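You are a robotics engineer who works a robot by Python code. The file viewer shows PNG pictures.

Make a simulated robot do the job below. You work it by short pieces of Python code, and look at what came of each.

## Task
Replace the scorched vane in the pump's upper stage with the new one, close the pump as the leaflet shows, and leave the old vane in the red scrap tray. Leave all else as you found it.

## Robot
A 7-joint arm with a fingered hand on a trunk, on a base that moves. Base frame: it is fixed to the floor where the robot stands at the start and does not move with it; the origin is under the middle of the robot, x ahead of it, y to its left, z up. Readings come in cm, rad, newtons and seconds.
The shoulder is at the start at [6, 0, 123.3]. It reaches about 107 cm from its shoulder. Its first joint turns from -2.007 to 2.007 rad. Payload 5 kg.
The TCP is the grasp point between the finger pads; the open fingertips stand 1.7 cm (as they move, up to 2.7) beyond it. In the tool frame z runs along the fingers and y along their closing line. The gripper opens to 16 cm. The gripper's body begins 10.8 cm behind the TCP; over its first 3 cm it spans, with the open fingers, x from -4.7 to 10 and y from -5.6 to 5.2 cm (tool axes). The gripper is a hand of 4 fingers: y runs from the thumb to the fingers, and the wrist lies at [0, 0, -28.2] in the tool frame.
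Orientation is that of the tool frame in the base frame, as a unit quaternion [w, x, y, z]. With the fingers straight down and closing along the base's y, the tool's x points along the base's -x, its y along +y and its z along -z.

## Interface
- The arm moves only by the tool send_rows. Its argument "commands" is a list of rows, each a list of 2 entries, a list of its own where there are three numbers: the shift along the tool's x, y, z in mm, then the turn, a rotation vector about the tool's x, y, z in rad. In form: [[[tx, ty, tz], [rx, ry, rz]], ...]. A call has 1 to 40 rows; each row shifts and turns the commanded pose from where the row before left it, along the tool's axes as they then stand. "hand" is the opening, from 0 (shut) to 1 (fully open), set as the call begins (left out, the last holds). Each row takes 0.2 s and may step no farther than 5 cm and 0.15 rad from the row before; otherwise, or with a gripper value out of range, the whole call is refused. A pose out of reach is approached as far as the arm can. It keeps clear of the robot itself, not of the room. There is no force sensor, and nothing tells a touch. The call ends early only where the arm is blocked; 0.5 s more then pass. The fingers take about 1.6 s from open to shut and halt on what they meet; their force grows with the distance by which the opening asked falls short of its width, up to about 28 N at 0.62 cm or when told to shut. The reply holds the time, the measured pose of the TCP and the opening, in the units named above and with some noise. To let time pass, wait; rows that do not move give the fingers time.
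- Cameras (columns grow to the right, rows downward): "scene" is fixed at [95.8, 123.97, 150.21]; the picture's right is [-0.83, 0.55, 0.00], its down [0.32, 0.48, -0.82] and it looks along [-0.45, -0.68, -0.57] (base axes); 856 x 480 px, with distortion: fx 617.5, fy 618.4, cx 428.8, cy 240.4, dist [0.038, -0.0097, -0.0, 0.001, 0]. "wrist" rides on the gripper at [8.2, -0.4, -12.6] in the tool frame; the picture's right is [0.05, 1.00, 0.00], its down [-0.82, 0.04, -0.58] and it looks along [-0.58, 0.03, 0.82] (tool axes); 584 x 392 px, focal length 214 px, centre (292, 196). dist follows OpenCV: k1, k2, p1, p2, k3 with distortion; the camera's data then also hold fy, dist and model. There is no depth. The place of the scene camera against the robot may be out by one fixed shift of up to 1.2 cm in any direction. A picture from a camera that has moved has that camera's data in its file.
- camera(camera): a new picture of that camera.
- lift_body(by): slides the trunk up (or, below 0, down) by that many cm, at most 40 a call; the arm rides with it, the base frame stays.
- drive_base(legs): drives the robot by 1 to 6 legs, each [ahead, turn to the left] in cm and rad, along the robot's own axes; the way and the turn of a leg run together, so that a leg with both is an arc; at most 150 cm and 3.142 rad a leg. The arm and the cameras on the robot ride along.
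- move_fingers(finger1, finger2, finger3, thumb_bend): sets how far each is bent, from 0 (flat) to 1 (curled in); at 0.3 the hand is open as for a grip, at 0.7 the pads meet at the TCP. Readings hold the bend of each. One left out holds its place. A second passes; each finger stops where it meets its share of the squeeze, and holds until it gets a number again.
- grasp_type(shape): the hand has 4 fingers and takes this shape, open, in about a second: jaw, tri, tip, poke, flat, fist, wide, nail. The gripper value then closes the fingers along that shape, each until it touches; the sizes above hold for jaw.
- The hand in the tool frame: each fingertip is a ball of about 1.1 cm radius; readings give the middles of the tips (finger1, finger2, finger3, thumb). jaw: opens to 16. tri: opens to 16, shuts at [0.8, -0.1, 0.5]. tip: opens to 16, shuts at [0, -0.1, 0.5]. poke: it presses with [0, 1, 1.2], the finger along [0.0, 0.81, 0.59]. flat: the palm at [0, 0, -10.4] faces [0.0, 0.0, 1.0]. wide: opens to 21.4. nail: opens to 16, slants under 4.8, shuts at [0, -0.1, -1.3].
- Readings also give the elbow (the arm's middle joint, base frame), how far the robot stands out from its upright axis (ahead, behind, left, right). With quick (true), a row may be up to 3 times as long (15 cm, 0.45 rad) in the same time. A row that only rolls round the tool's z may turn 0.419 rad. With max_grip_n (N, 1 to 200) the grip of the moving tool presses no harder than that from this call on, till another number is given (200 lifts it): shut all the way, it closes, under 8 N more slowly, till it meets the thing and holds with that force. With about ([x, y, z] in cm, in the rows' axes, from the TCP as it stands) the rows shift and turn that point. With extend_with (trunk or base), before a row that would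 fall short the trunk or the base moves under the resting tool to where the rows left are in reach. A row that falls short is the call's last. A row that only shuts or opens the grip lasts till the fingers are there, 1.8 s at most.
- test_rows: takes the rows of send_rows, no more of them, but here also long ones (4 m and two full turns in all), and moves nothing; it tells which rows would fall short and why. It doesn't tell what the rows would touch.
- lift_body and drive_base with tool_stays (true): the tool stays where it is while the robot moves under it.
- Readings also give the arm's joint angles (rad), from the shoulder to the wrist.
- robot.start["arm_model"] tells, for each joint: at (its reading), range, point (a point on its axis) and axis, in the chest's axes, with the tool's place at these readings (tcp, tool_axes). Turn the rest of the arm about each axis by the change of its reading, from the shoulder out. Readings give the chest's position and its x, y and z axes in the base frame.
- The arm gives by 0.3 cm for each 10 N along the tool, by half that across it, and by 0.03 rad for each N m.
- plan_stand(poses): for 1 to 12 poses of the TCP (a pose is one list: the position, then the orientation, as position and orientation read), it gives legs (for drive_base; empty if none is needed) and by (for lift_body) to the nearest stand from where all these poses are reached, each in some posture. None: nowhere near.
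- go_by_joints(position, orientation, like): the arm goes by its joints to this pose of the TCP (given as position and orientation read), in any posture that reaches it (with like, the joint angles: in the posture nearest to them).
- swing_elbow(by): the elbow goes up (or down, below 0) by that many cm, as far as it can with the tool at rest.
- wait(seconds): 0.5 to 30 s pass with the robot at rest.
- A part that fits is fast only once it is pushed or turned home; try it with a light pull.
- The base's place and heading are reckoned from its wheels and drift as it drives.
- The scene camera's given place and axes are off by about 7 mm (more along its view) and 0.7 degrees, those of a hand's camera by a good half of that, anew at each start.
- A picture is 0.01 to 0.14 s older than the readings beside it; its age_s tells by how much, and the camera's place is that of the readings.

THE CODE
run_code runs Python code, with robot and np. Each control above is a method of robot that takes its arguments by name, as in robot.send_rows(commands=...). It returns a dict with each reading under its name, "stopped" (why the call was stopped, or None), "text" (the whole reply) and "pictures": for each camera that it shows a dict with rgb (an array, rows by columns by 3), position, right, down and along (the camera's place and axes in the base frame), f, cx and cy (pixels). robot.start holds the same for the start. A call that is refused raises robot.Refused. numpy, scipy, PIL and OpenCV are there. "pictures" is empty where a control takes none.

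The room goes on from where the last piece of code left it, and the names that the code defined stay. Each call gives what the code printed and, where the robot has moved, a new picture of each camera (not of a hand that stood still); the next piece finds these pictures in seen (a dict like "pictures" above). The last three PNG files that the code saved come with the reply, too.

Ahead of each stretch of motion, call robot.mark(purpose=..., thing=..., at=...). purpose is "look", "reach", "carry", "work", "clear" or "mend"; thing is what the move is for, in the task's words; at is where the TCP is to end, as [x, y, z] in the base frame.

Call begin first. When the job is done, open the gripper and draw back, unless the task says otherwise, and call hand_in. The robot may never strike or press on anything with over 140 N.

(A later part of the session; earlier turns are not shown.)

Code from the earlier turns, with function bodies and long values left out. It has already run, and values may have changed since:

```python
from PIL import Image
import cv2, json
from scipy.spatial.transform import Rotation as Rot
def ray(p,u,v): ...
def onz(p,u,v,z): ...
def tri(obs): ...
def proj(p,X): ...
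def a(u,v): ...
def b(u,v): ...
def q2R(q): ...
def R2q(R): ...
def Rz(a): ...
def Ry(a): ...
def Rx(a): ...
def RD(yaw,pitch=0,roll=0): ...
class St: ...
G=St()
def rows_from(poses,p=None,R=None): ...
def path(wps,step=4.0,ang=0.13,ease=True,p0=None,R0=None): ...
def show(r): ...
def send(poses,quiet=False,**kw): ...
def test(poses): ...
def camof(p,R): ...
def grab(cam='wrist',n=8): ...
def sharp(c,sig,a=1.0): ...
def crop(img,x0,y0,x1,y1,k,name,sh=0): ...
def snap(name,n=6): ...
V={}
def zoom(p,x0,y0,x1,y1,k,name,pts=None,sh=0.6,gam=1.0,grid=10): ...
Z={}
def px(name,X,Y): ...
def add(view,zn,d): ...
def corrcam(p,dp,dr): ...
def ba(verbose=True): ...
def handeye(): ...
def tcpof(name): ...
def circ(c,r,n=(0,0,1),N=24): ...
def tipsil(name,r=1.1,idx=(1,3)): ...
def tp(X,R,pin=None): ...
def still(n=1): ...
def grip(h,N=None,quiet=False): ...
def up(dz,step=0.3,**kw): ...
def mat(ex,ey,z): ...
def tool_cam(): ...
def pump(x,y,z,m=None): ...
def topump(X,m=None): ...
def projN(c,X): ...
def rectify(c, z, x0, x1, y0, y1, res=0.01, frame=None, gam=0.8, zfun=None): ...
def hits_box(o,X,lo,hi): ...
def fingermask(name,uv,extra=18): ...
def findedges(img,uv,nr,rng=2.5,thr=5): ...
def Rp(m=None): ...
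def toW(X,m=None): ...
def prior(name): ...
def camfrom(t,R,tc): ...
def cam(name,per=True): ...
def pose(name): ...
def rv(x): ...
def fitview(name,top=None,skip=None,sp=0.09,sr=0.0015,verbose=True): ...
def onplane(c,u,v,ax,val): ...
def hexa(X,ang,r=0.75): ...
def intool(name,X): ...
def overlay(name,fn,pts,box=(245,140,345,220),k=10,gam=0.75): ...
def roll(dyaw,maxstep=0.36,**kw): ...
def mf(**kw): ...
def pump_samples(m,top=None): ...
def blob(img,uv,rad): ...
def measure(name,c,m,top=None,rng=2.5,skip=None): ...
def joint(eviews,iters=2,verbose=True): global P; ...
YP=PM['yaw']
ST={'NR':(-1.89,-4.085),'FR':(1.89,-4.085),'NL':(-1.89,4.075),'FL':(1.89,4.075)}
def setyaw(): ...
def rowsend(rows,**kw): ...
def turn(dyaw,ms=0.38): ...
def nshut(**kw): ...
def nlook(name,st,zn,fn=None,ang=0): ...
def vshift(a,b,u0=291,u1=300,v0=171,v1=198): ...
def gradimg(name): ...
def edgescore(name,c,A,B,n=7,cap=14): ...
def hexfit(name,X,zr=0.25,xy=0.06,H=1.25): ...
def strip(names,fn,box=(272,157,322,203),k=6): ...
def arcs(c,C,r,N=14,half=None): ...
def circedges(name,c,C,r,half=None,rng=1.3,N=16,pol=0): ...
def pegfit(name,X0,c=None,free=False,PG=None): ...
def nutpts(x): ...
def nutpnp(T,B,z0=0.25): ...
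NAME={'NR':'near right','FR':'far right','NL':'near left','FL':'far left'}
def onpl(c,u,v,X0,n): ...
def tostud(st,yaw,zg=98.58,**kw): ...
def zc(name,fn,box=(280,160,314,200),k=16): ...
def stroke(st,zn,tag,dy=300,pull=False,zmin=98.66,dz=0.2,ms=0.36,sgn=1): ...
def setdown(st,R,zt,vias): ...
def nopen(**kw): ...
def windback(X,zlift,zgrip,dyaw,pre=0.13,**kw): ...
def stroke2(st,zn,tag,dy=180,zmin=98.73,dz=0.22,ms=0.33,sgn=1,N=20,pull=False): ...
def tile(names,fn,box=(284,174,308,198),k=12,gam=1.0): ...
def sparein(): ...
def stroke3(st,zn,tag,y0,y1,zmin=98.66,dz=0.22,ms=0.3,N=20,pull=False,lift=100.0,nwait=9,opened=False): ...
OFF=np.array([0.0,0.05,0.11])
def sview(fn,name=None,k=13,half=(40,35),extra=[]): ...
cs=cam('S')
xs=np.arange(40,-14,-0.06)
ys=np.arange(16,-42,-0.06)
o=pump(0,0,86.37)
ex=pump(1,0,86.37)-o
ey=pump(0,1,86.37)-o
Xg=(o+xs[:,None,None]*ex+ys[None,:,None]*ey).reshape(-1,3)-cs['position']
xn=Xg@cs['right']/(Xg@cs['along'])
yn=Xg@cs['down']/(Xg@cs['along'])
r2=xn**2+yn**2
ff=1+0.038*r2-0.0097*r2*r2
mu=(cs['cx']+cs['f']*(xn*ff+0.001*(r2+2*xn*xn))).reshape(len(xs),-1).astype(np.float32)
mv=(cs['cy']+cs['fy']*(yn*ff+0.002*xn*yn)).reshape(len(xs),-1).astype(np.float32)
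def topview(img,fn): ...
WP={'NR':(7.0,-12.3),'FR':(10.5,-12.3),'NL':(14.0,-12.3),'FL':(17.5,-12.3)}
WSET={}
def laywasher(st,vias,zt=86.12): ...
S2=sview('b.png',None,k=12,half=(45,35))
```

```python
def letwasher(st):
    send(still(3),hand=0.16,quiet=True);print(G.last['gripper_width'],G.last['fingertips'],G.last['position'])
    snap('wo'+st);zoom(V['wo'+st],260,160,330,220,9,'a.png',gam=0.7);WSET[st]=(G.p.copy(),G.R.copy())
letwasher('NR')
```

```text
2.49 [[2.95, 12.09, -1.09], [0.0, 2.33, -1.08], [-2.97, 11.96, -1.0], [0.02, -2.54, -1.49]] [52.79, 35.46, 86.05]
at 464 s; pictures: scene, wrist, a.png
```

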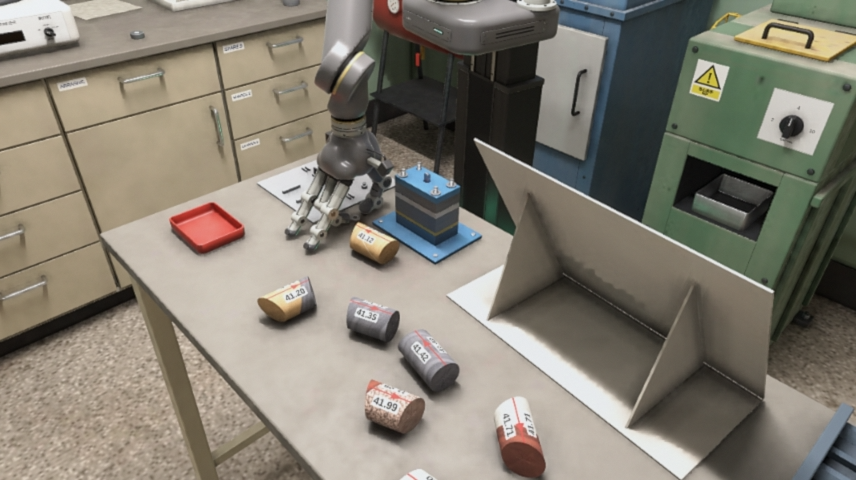

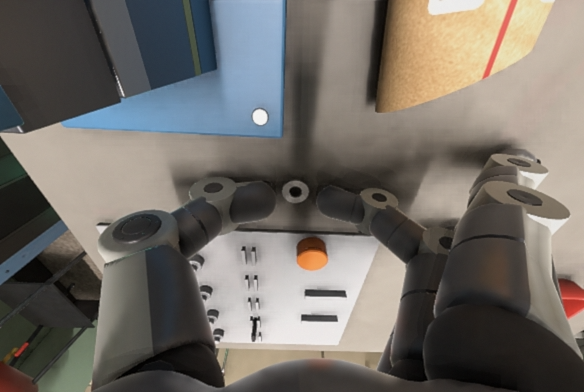

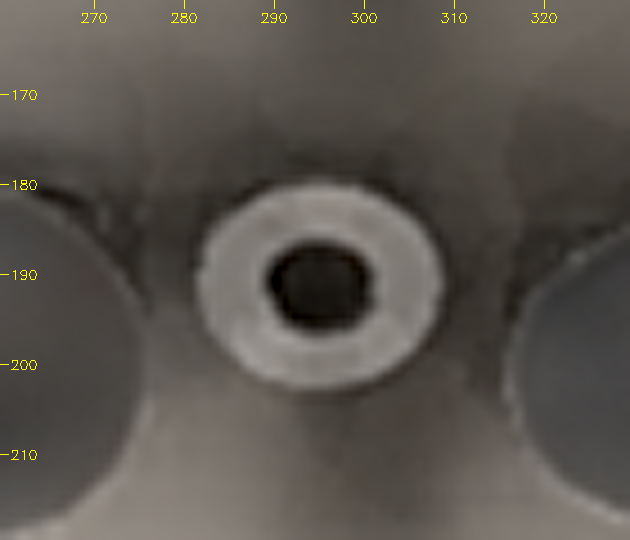

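```python
def overwasher(st,yawd,vias):
    X=pump(*ST[st],0)-OFF;yt=YP+np.radians(yawd);R=RD(yt);y0=G.yaw;X=X+R@np.array([0,0.05,0])
    send(path([(G.p+[0,0,2.0],G.R)],step=1.0),quiet=True)
    robot.mark(purpose='reach',thing=NAME[st]+' washer',at=[float(X[0]),float(X[1]),96.7])
    a_=G.p.copy();a_[2]=98.0
    pl=path([(a_,RD(y0))]+[(pump(*v[:3]),RD(y0+(yt-y0)*v[3])) for v in vias]+[(np.r_[X[:2],99.8],R)],step=3.3,ang=0.145)
    pl+=[(np.r_[X[:2],z],R) for z in(98.7,97.9,97.55)];G.yaw=yt
    send(pl,quiet=True);nlook('wa'+st,st,96.9)
def pickwasher(st):
    d=intool('wa'+st,pump(*ST[st],96.9));R=G.R;assert np.hypot(d[0],d[1])<0.4
    Xn=G.p+R@np.array([d[0],d[1]+0.05,0])*0.7;Xn[2]=96.66
    send([((G.p+Xn)/2,R),(Xn+[0,0,0.12],R),(Xn,R)],quiet=True)
    nlook('wb'+st,st,96.9)
    send(still(6),hand=0.0,max_grip_n=5,quiet=True);nlook('wc'+st,st,96.9);print('width',G.last['gripper_width'])
    robot.mark(purpose='carry',thing=NAME[st]+' washer',at=[float(x) for x in pump(*WP[st],86.1)])
    p0=G.p.copy();send([(p0+[0,0,z],R) for z in(0.3,0.7,1.2,1.8,2.5,3.1)],quiet=True)
    nlook('wd'+st,st,97.95)
    strip(['wa'+st,'wb'+st,'wc'+st,'wd'+st],'a.png',box=(270,160,320,215),k=6)
overwasher('FR',-45,[(4,-8,101.0,0.7)])
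pickwasher('FR')
```

```text
waFR t 468.0 stud in tool [0.033 0.02  0.71 ] act-cmd [-0.01  -0.026  0.06 ] tips [0.0, 2.33, -1.08] [0.02, -2.54, -1.49]
wbFR t 468.9 stud in tool [ 0.008 -0.039 -0.091] act-cmd [-0.009 -0.017  0.149] tips [0.0, 2.33, -1.08] [0.02, -2.54, -1.49]
wcFR t 471.4 stud in tool [ 0.027 -0.068 -0.131] act-cmd [ 0.023 -0.004  0.109] tips [-0.01, 1.49, -1.06] [0.06, -1.86, -1.36]
width 0.83
wdFR t 473.1 stud in tool [ 0.077 -0.043  1.791] act-cmd [ 0.054 -0.056 -0.019] tips [-0.04, 1.42, -1.11] [0.06, -1.86, -1.36]
at 473 s; pictures: scene, wrist, a.png
```

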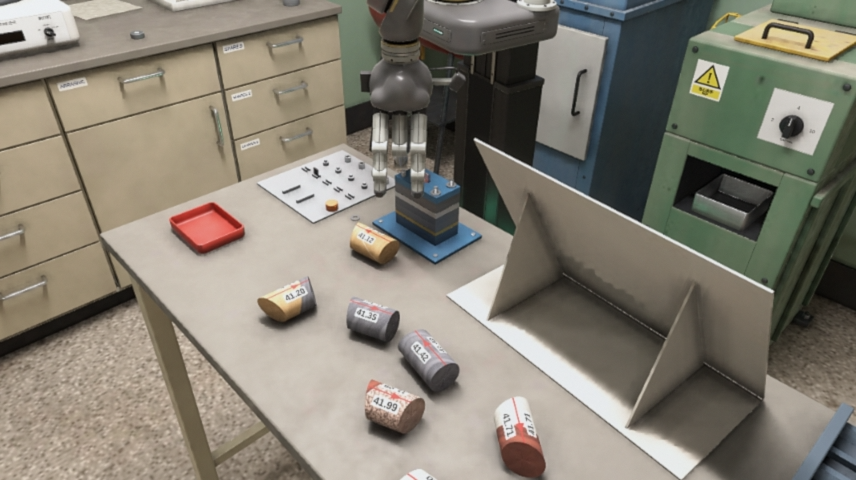

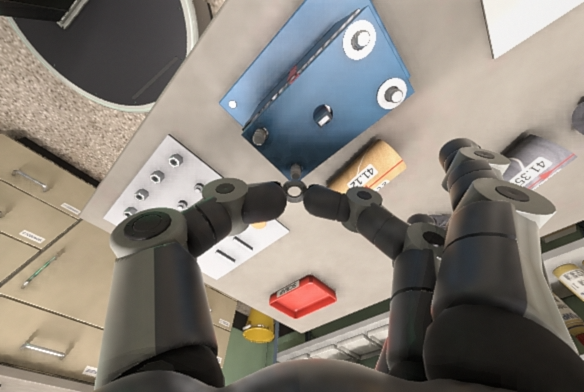

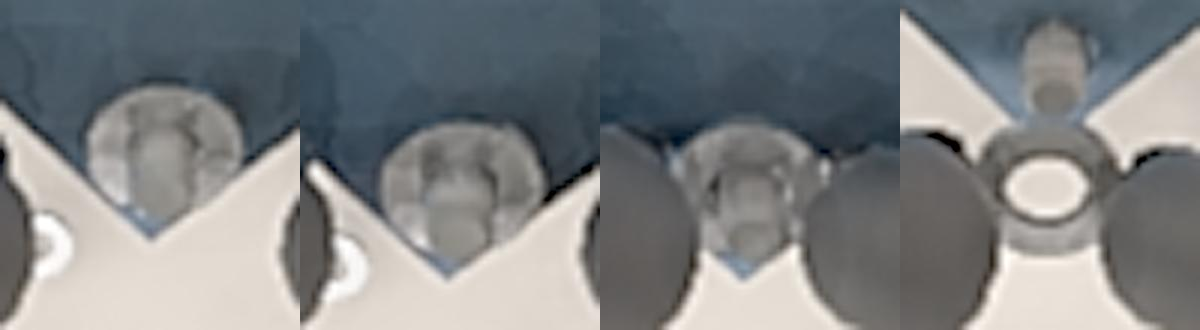

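```python
def laywasher(st,vias,zt=86.2):
    X=pump(*WP[st],zt)-OFF;yt=YP-np.pi/2;R=RD(yt)@Rx(np.radians(-3.0));y0=G.yaw
    mf(finger1=0,finger3=0)
    pl=path([(pump(*v[:3]),RD(y0+(yt-y0)*v[3])) for v in vias]+[(X+[0,0,5],R),(X+[0,0,1.0],R)],step=3.3,ang=0.145)
    pl+=[(X+[0,0,0.45],R),(X+[0,0,0.15],R),(X,R)];G.yaw=yt
    send(pl);snap('wl'+st)
    robot.mark(purpose='clear',thing=NAME[st]+' washer',at=[float(x) for x in X+[0,0,3]])
    letwasher(st);strip(['wl'+st,'wo'+st],'a.png',box=(230,160,360,220),k=5)
laywasher('FR',[(7.5,-10,99.8,0.8)])
```

```text
t 477.0 pos [56.46, 36.01, 86.23] cmd [56.372 35.928 86.09 ] w 11.93 stopped None q [-0.471, 0.951, 0.223, 1.552, -0.532, 0.733, 0.504]
 rot err [ 0.002  0.003 -0.005] tips [[2.95, 11.14, -0.34], [-0.04, 1.42, -1.11], [-2.99, 11.2, -0.41], [0.06, -1.86, -1.36]] chest [0.03, 0.03, 123.22]
2.57 [[2.95, 12.35, -1.29], [0.02, 2.36, -1.21], [-3.03, 12.38, -1.57], [0.0, -2.65, -1.36]] [56.45, 35.98, 86.25]
at 479 s; pictures: scene, wrist, a.png
```

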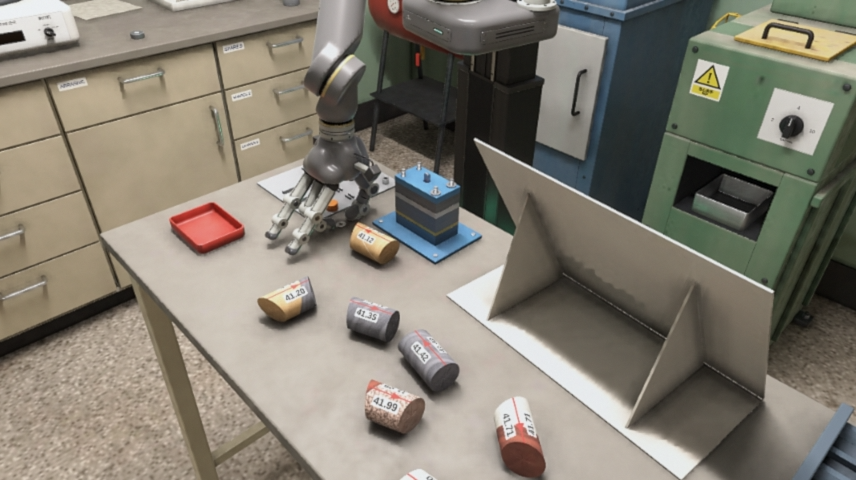

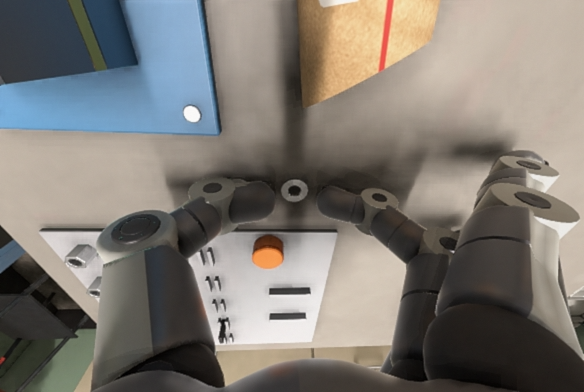

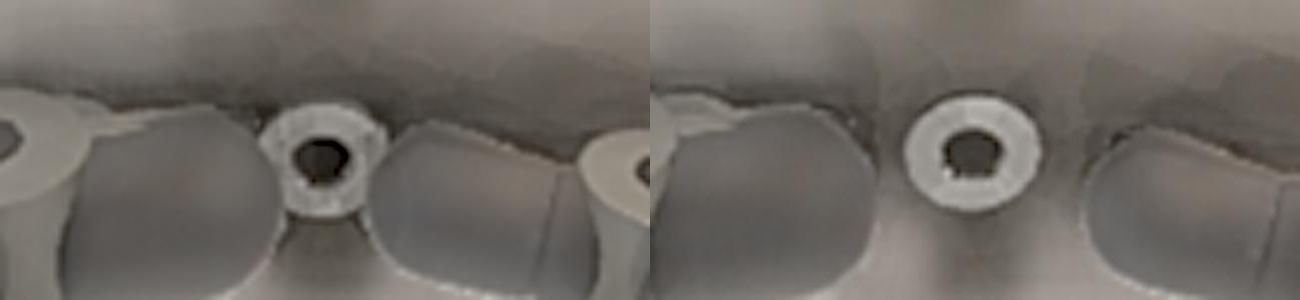

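```python
OFF=np.array([0.0,0.0,0.14])
overwasher('NL',-47,[(5,-5,101.5,0.6)])
pickwasher('NL')
```

```text
waNL t 482.4 stud in tool [-0.103 -0.079  0.806] act-cmd [-0.066  0.083  0.156] tips [0.02, 2.36, -1.21] [0.0, -2.65, -1.36]
wbNL t 483.1 stud in tool [ 0.125 -0.046 -0.187] act-cmd [ 0.052 -0.018  0.053] tips [0.02, 2.36, -1.21] [0.0, -2.65, -1.36]
wcNL t 485.6 stud in tool [ 0.128 -0.078 -0.157] act-cmd [0.074 0.005 0.083] tips [0.0, 1.52, -1.0] [0.05, -1.95, -1.39]
width 0.88
wdNL t 487.2 stud in tool [ 0.059 -0.008  1.97 ] act-cmd [-0.032 -0.02   0.16 ] tips [0.0, 1.52, -1.0] [0.05, -1.95, -1.39]
at 487 s; pictures: scene, wrist, a.png
```

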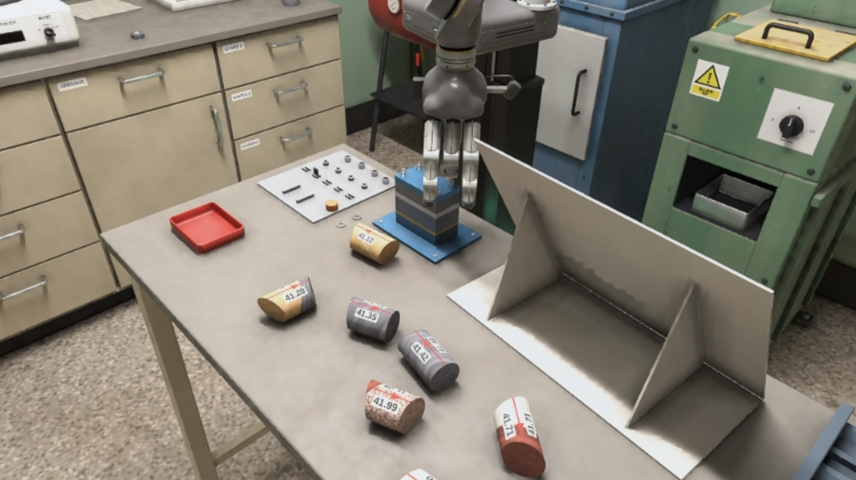

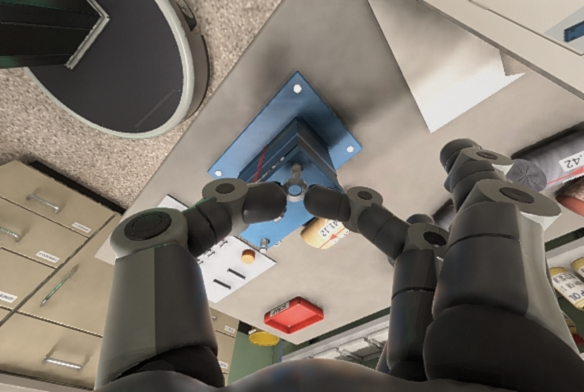

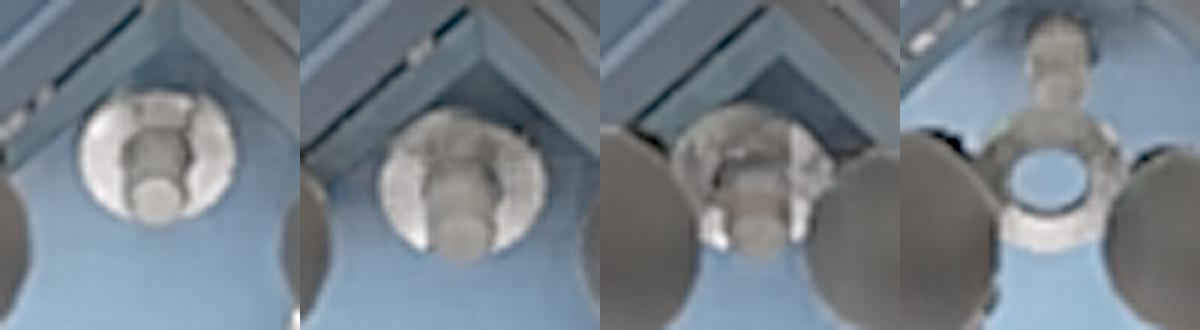

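```python
OFF=np.array([0.0,0.05,0.11])
laywasher('NL',[(4,-2,101.3,0.5),(12,-10.5,98.5,1.0)])
strip(['wlNL','woNL'],'b.png',box=(230,160,360,220),k=5)
OFF=np.array([0.0,0.0,0.14])
overwasher('FL',-135,[(7,-3,101.3,0.6)])
pickwasher('FL')
```

```text
t 491.4 pos [59.83, 36.59, 86.17] cmd [59.818 36.542 86.09 ] w 11.85 stopped None q [-0.456, 1.007, 0.225, 1.426, -0.541, 0.808, 0.438]
 rot err [-0.005  0.003  0.001] tips [[2.99, 11.14, -0.53], [0.0, 1.52, -1.0], [-2.97, 10.98, -0.34], [0.05, -1.95, -1.39]] chest [-0.02, -0.06, 123.29]
2.59 [[3.02, 12.37, -1.4], [-0.03, 2.28, -1.18], [-3.08, 12.54, -1.51], [0.09, -2.64, -1.34]] [59.82, 36.58, 86.21]
waFL t 497.6 stud in tool [ 0.022 -0.079  0.771] act-cmd [ 0.014 -0.035  0.12 ] tips [-0.03, 2.28, -1.18] [0.09, -2.64, -1.34]
wbFL t 498.4 stud in tool [-0.029 -0.131 -0.099] act-cmd [ 0.091 -0.046  0.141] tips [-0.03, 2.28, -1.18] [0.09, -2.64, -1.34]
wcFL t 500.9 stud in tool [-0.003 -0.158 -0.131] act-cmd [ 0.097 -0.083  0.108] tips [-0.02, 1.47, -1.2] [0.02, -1.98, -1.38]
width 0.94
wdFL t 502.5 stud in tool [ 0.001 -0.     2.004] act-cmd [-0.03  -0.002  0.194] tips [0.01, 1.53, -1.2] [0.02, -1.98, -1.38]
at 503 s; pictures: scene, wrist, b.png, a.png
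```

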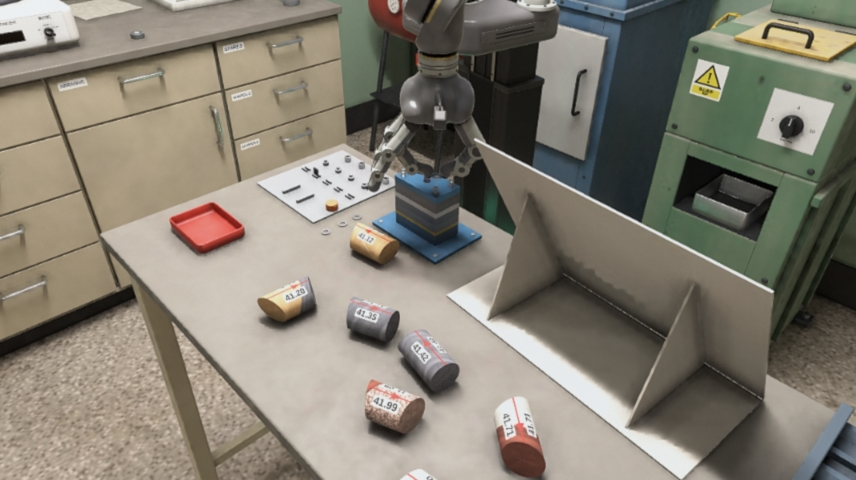

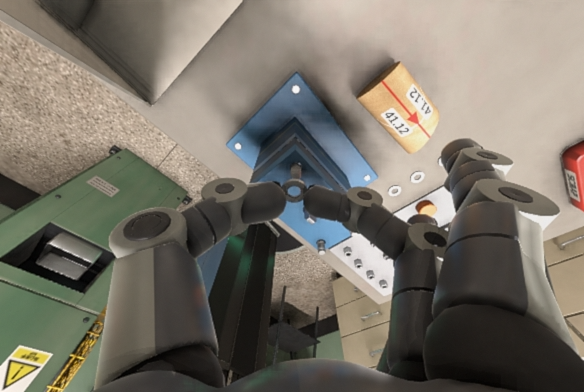

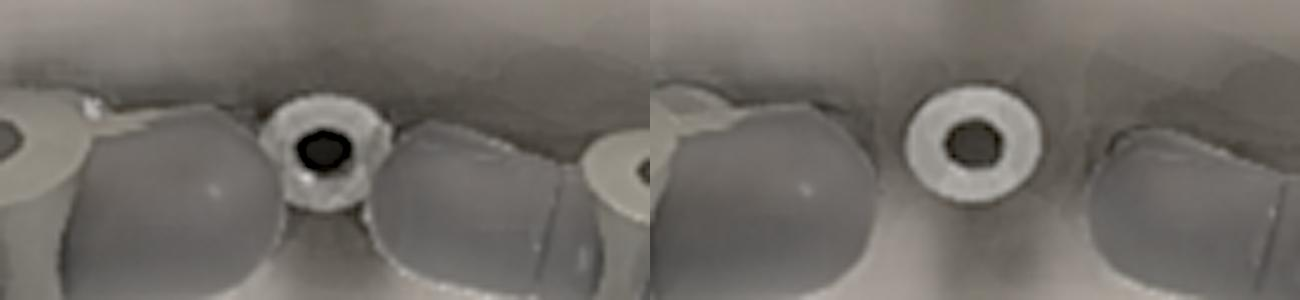

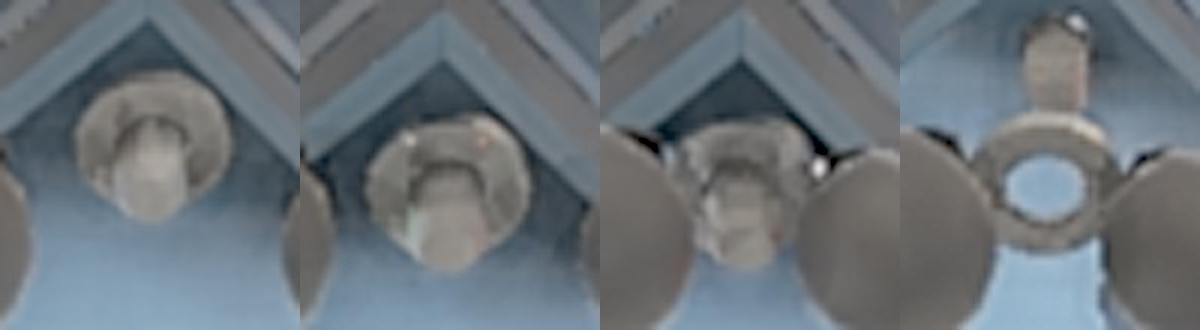

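```python
OFF=np.array([0.0,0.05,0.11])
laywasher('FL',[(8,-2,101.0,0.5),(15.5,-10.5,98.0,1.0)])
strip(['wlFL','woFL'],'b.png',box=(230,160,360,220),k=5)
c=cam('capm');Z['t']=(200,110,6)
for b0,t0 in(((537,646),(537,672)),((782,657),(784,683)),((524,846),(524,872)),((740,852),(742,880))):
    B=onz(c,*px('t',*b0),86.39);Tt=onpl(c,*px('t',*t0),B,Rp()[:,1]);print(topump(B),topump(Tt))
```

```text
t 506.8 pos [63.24, 37.27, 86.19] cmd [63.264 37.155 86.09 ] w 11.98 stopped None q [-0.442, 1.079, 0.237, 1.272, -0.565, 0.909, 0.365]
 rot err [-0.     0.002  0.001] tips [[3.0, 11.17, -0.55], [-0.03, 1.42, -1.19], [-2.94, 11.15, -0.54], [0.02, -1.98, -1.38]] chest [0.07, -0.01, 123.17]
2.51 [[2.97, 12.42, -1.39], [0.06, 2.35, -1.23], [-2.98, 12.31, -1.25], [0.0, -2.58, -1.42]] [63.21, 37.22, 86.19]
[  8.522 -23.386  86.39 ] [  8.531 -23.386  87.02 ]
[ 12.525 -23.389  86.39 ] [ 12.466 -23.389  87.021]
[  8.511 -28.201  86.39 ] [  8.524 -28.201  86.989]
[ 12.49 -28.13  86.39] [ 12.452 -28.13   87.035]
at 509 s; pictures: scene, wrist, a.png, b.png
```

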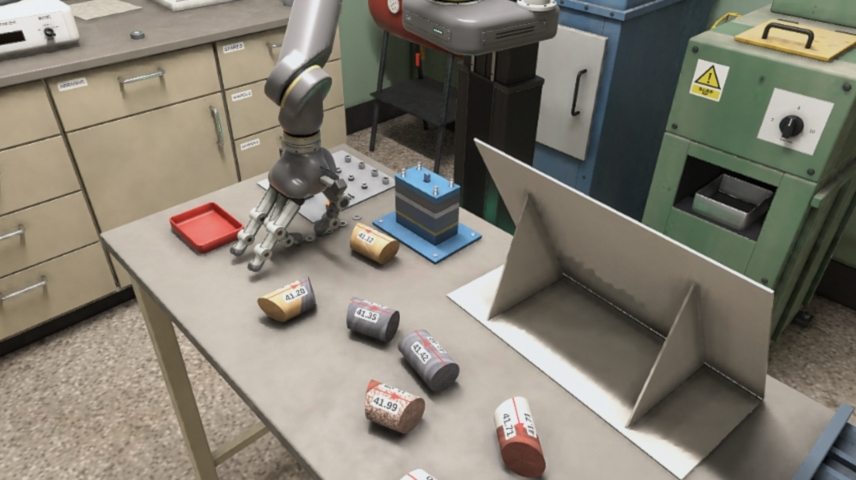

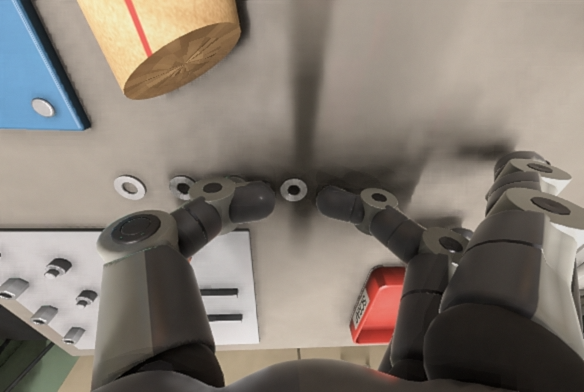

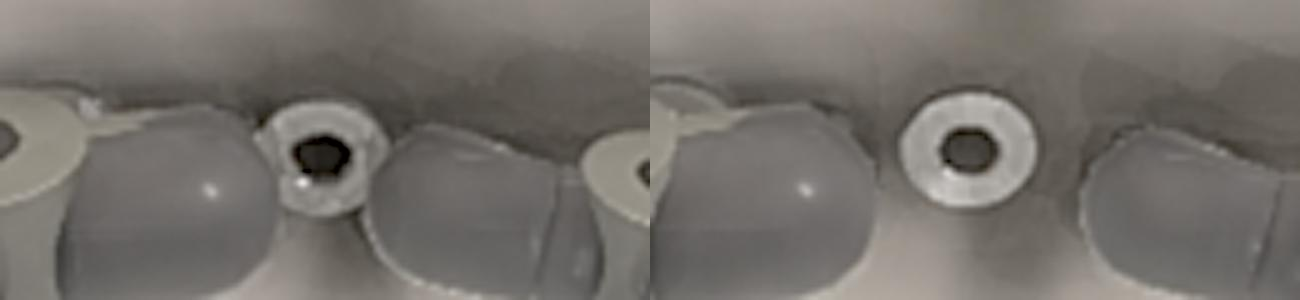

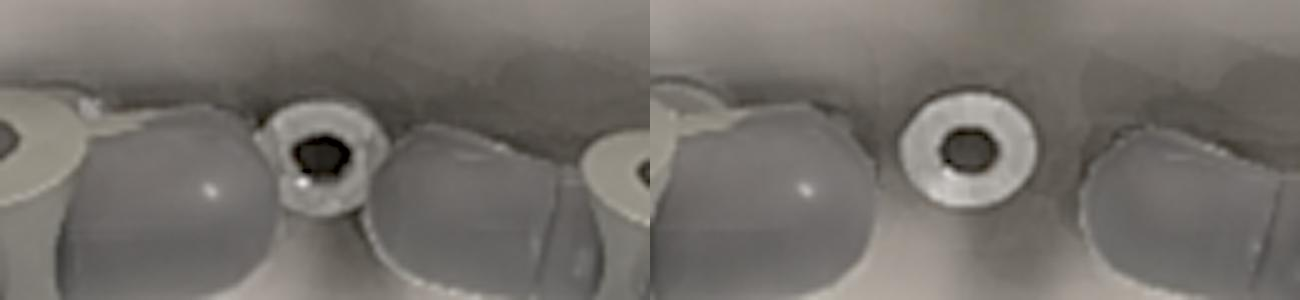

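```python
YC=YP-np.pi/2;R=RD(YC);G.yaw=YC
send(path([(G.p+[0,0,2.5],G.R),(pump(12,-9,98),R)],step=3.0),quiet=True)
robot.mark(purpose='reach',thing='cover',at=[float(x) for x in pump(0,0,97.0)])
r=robot.grasp_type(shape='jaw');G.last=r
OFF=np.array([0.0,0.05,0.12])
X=pump(0.1,0,0)-OFF
send(path([(pump(5,-3,102.3),R),(np.r_[X[:2],101.0],R),(np.r_[X[:2],99.0],R)],step=2.8),hand=0.47,max_grip_n=22)
snap('c0');fitview('c0');print(intool('c0',pump(0,0,96.8)),Rot.from_matrix(G.R.T@pose('c0')[1]).as_rotvec())
zoom(V['c0'],200,20,400,260,4,'a.png',V['c0']['e'],gam=0.7)
```

```text
t 513.7 pos [43.77, 46.2, 99.13] cmd [43.978 46.216 99.   ] w 7.81 stopped None q [-0.653, 0.719, 0.318, 1.606, -0.538, 1.005, 0.632]
 rot err [0.003 0.003 0.002] tips [[2.98, 4.74, 0.65], [0.01, 4.69, 0.58], [-2.97, 4.88, 0.7], [0.03, -5.29, 0.43]] chest [0.06, -0.0, 123.17]
c0 n 150 med 0.18 tcp(pump) [ 0.012  0.021 99.09 ] -cmd [-0.091  0.056  0.09 ] -prior [-0.02   0.058 -0.013] sd [0.013 0.017 0.028]
[-0.026 -0.014  2.29 ] [-0.001  0.002  0.002]
at 514 s; pictures: scene, wrist, a.png
```

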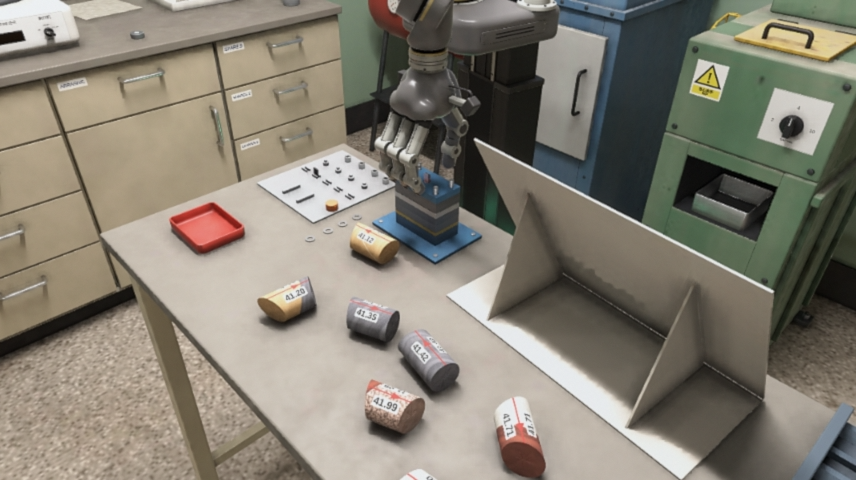

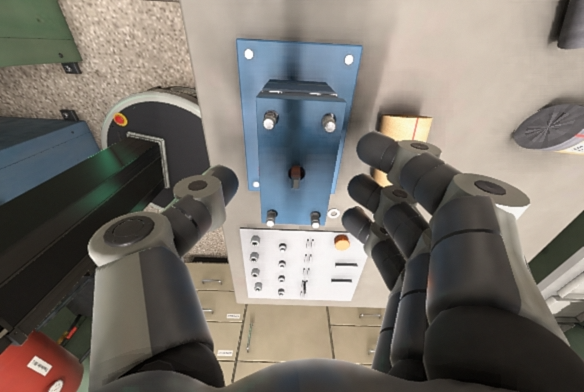

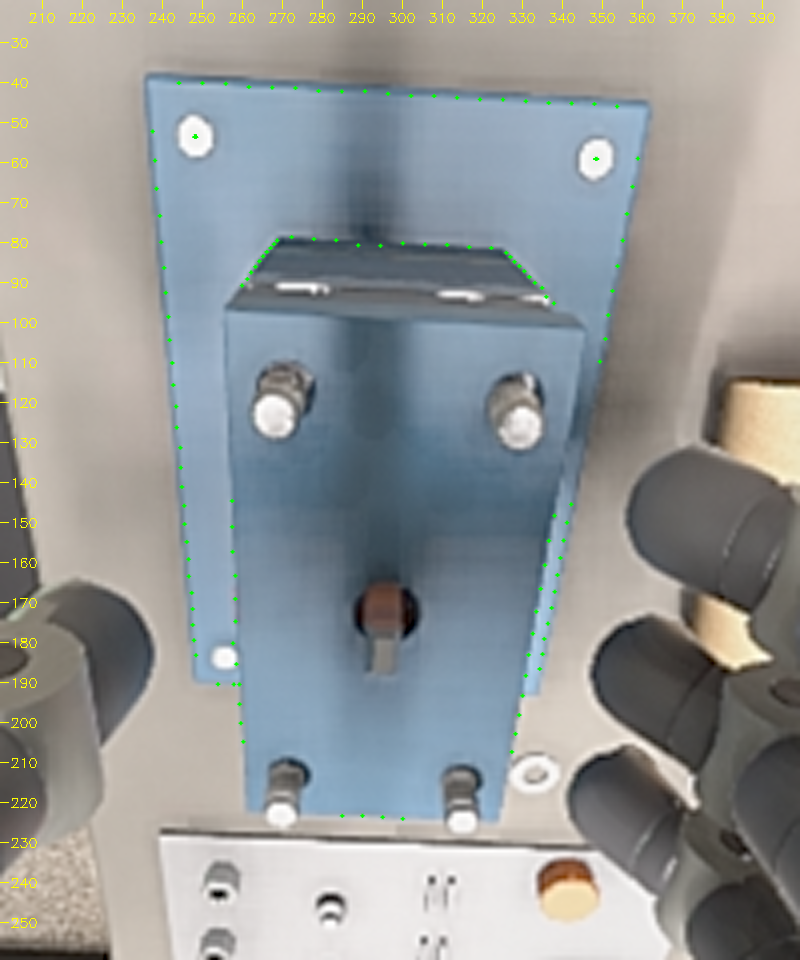

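```python
send(path([(G.p+G.R@np.array([0,0.08,2.0]),G.R)],step=0.7),quiet=True)
send(still(8),hand=0.0,max_grip_n=22)
snap('c1');fitview('c1');print(intool('c1',pump(0,0,96.8)),Rot.from_matrix(G.R.T@pose('c1')[1]).as_rotvec())
zoom(V['c1'],215,30,385,260,4,'a.png',gam=0.7);S2=sview('b.png','c1',k=10,half=(50,45))
COVGRIP=(G.p.copy(),G.R.copy())
```

```text
t 517.1 pos [43.92, 46.17, 96.93] cmd [44.057 46.23  97.   ] w 5.31 stopped None q [-0.658, 0.75, 0.311, 1.609, -0.536, 0.962, 0.649]
 rot err [0.002 0.006 0.   ] tips [[3.0, 3.63, 0.56], [0.06, 3.6, 0.6], [-3.11, 3.59, 0.53], [-0.03, -3.91, 0.41]] chest [0.07, -0.0, 123.17]
c1 n 104 med 0.15 tcp(pump) [ 0.121 -0.036 97.051] -cmd [-0.052  0.004  0.051] -prior [-0.028 -0.002  0.093] sd [0.015 0.023 0.028]
[ 0.035 -0.121  0.251] [0.001 0.003 0.002]
at 517 s; pictures: scene, wrist, a.png, b.png
```

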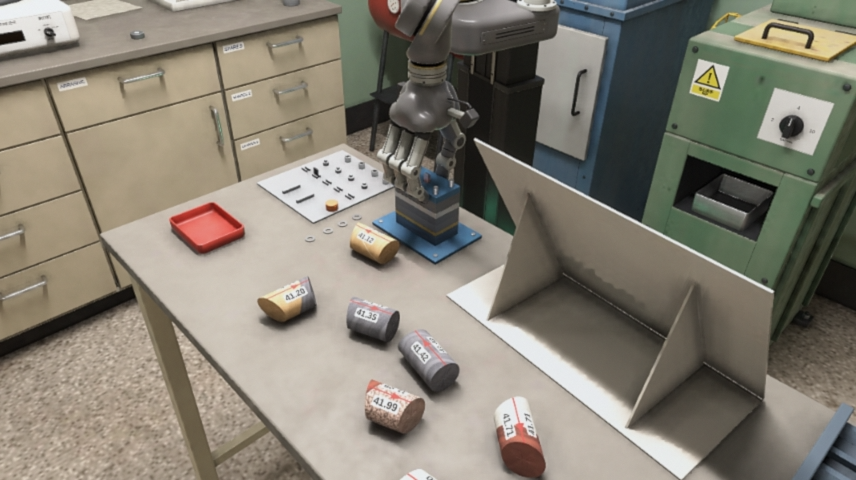

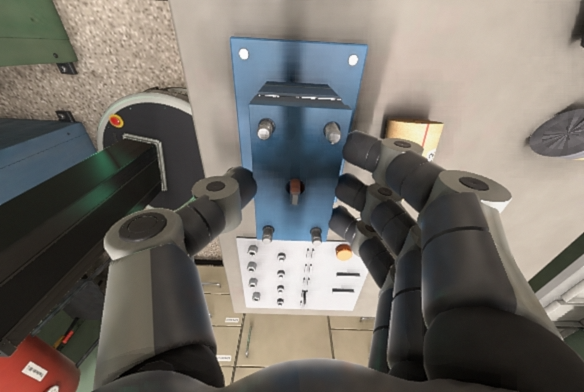

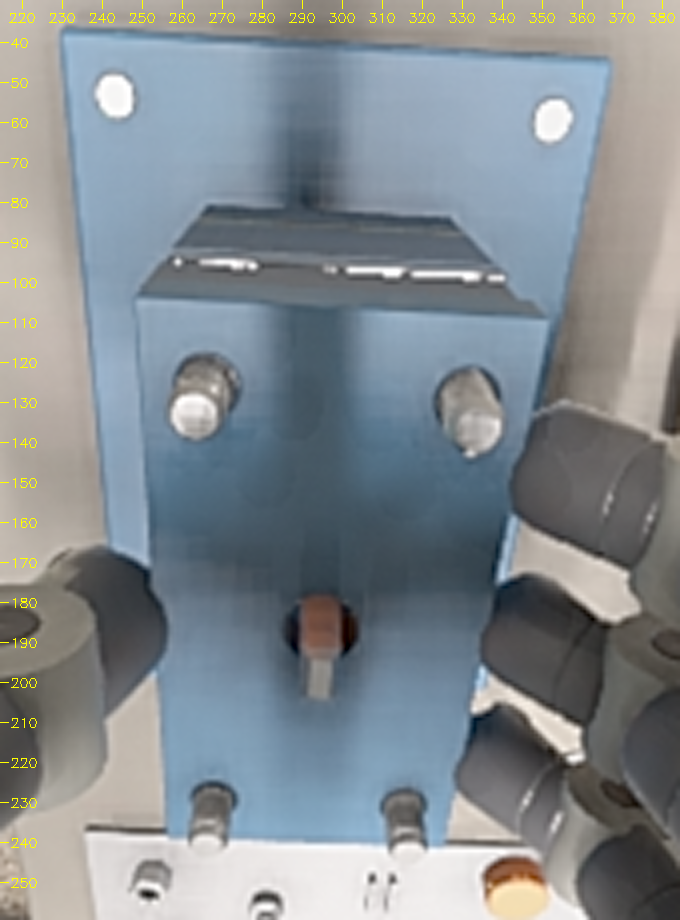

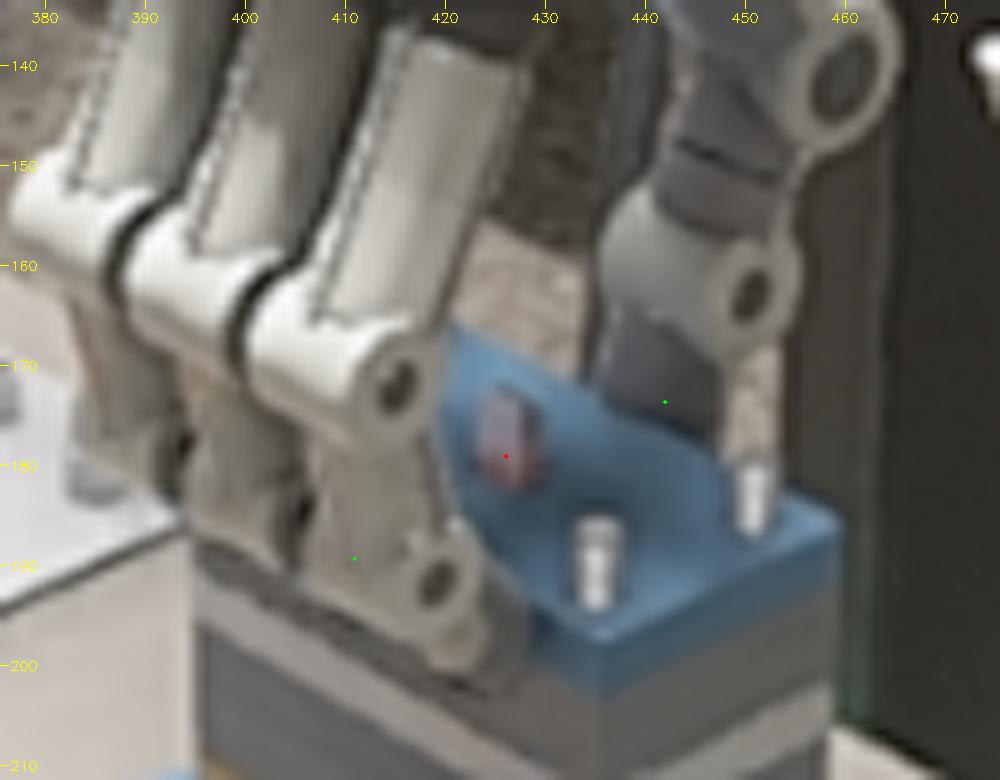

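```python
import inspect
tgt=pump(10.5,-26.1,88.3)
robot.mark(purpose='carry',thing='pump cover',at=[float(x) for x in tgt])
p0=G.p.copy()
send([(p0+[0,0,dz],G.R) for dz in (0.15,0.4,0.8,1.3,2.0,2.8,3.5)])
snap('c2')
S2=grab('scene',8)
cs=cam('S');u,v=proj(cs,pump(0,0,97)).astype(int)
zoom(S2,u-60,v-50,u+60,v+50,8,'a.png',gam=0.7)
zoom(V['c2'],150,80,450,330,3,'b.png',gam=0.7,grid=50)
```

```text
t 518.9 pos [44.12, 46.15, 100.54] cmd [ 44.057  46.23  100.5  ] w 5.31 stopped None q [-0.651, 0.696, 0.319, 1.599, -0.534, 1.035, 0.611]
 rot err [0.002 0.006 0.   ] tips [[3.0, 3.63, 0.56], [0.06, 3.6, 0.6], [-3.11, 3.59, 0.53], [-0.03, -3.91, 0.41]] chest [0.08, 0.01, 123.17]
at 519 s; pictures: scene, wrist, a.png, b.png
```

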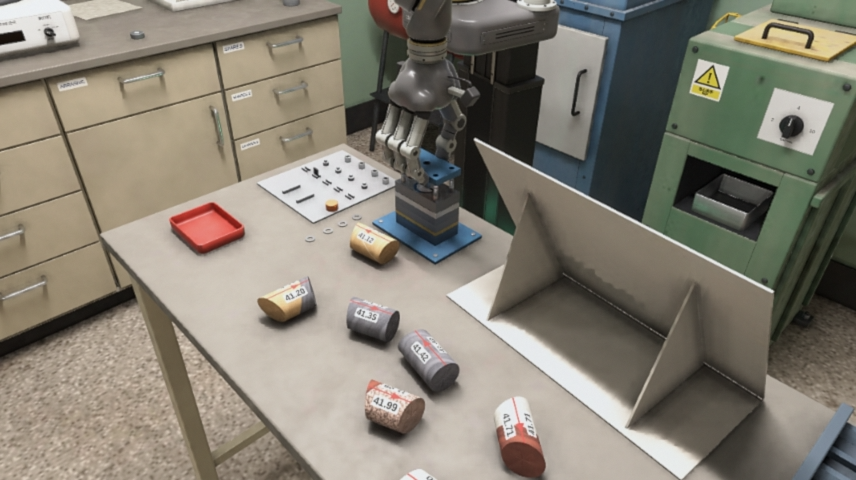

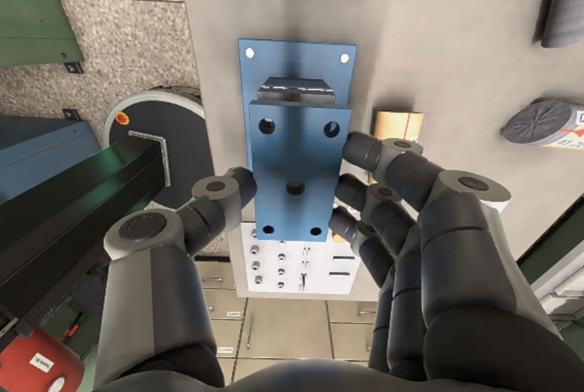

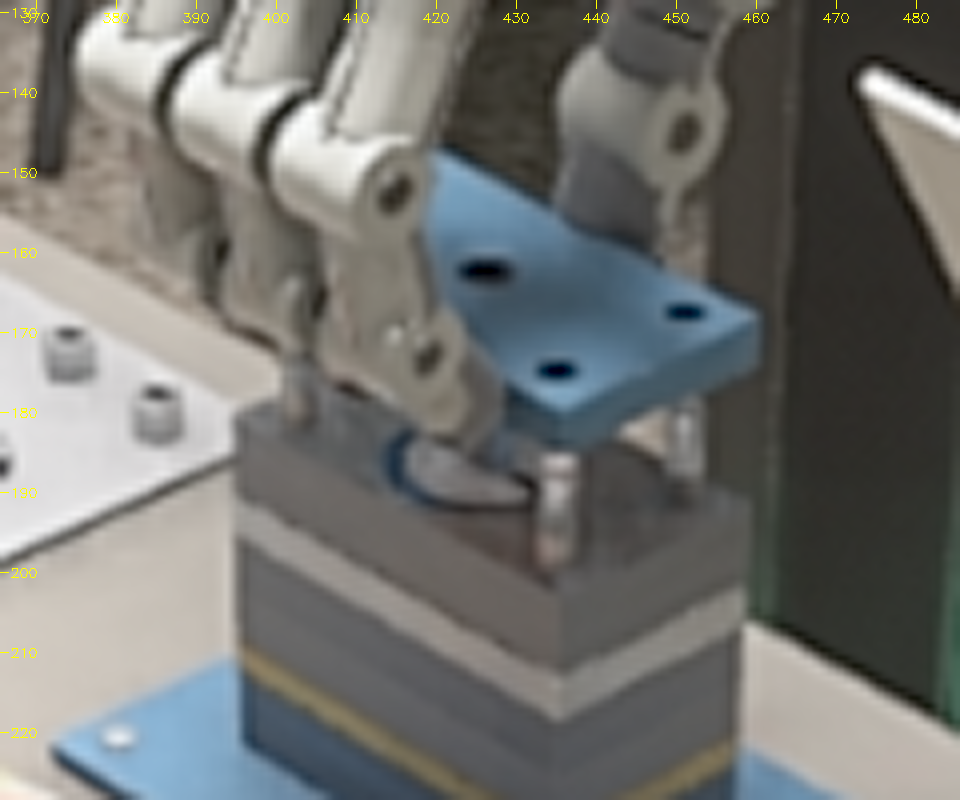

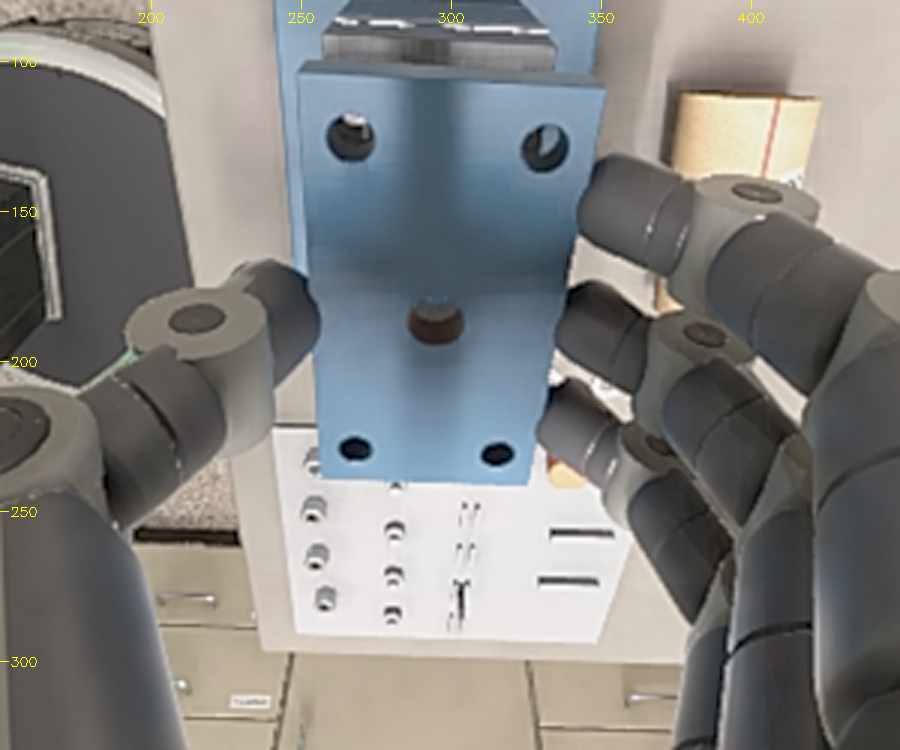

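```python
send(path([(pump(0.5,-6.6,100.8),None)],step=3.0))
snap('o1',10)
zoom(V['o1'],220,0,380,130,7,'a.png',gam=0.6,grid=10)
S3=grab('scene',12)
cs=cam('S');u,v=proj(cs,pump(0,0,96)).astype(int)
zoom(S3,u-40,v-30,u+40,v+30,13,'b.png',gam=0.6)
```

```text
t 520.0 pos [45.53, 39.8, 100.85] cmd [ 45.528  39.838 100.8  ] w 5.31 stopped None q [-0.539, 0.613, 0.321, 1.74, -0.496, 0.963, 0.539]
 rot err [ 0.002  0.006 -0.001] tips [[3.0, 3.63, 0.56], [0.06, 3.6, 0.6], [-3.11, 3.59, 0.53], [-0.03, -3.91, 0.41]] chest [0.07, 0.02, 123.17]
at 520 s; pictures: scene, wrist, a.png, b.png
```

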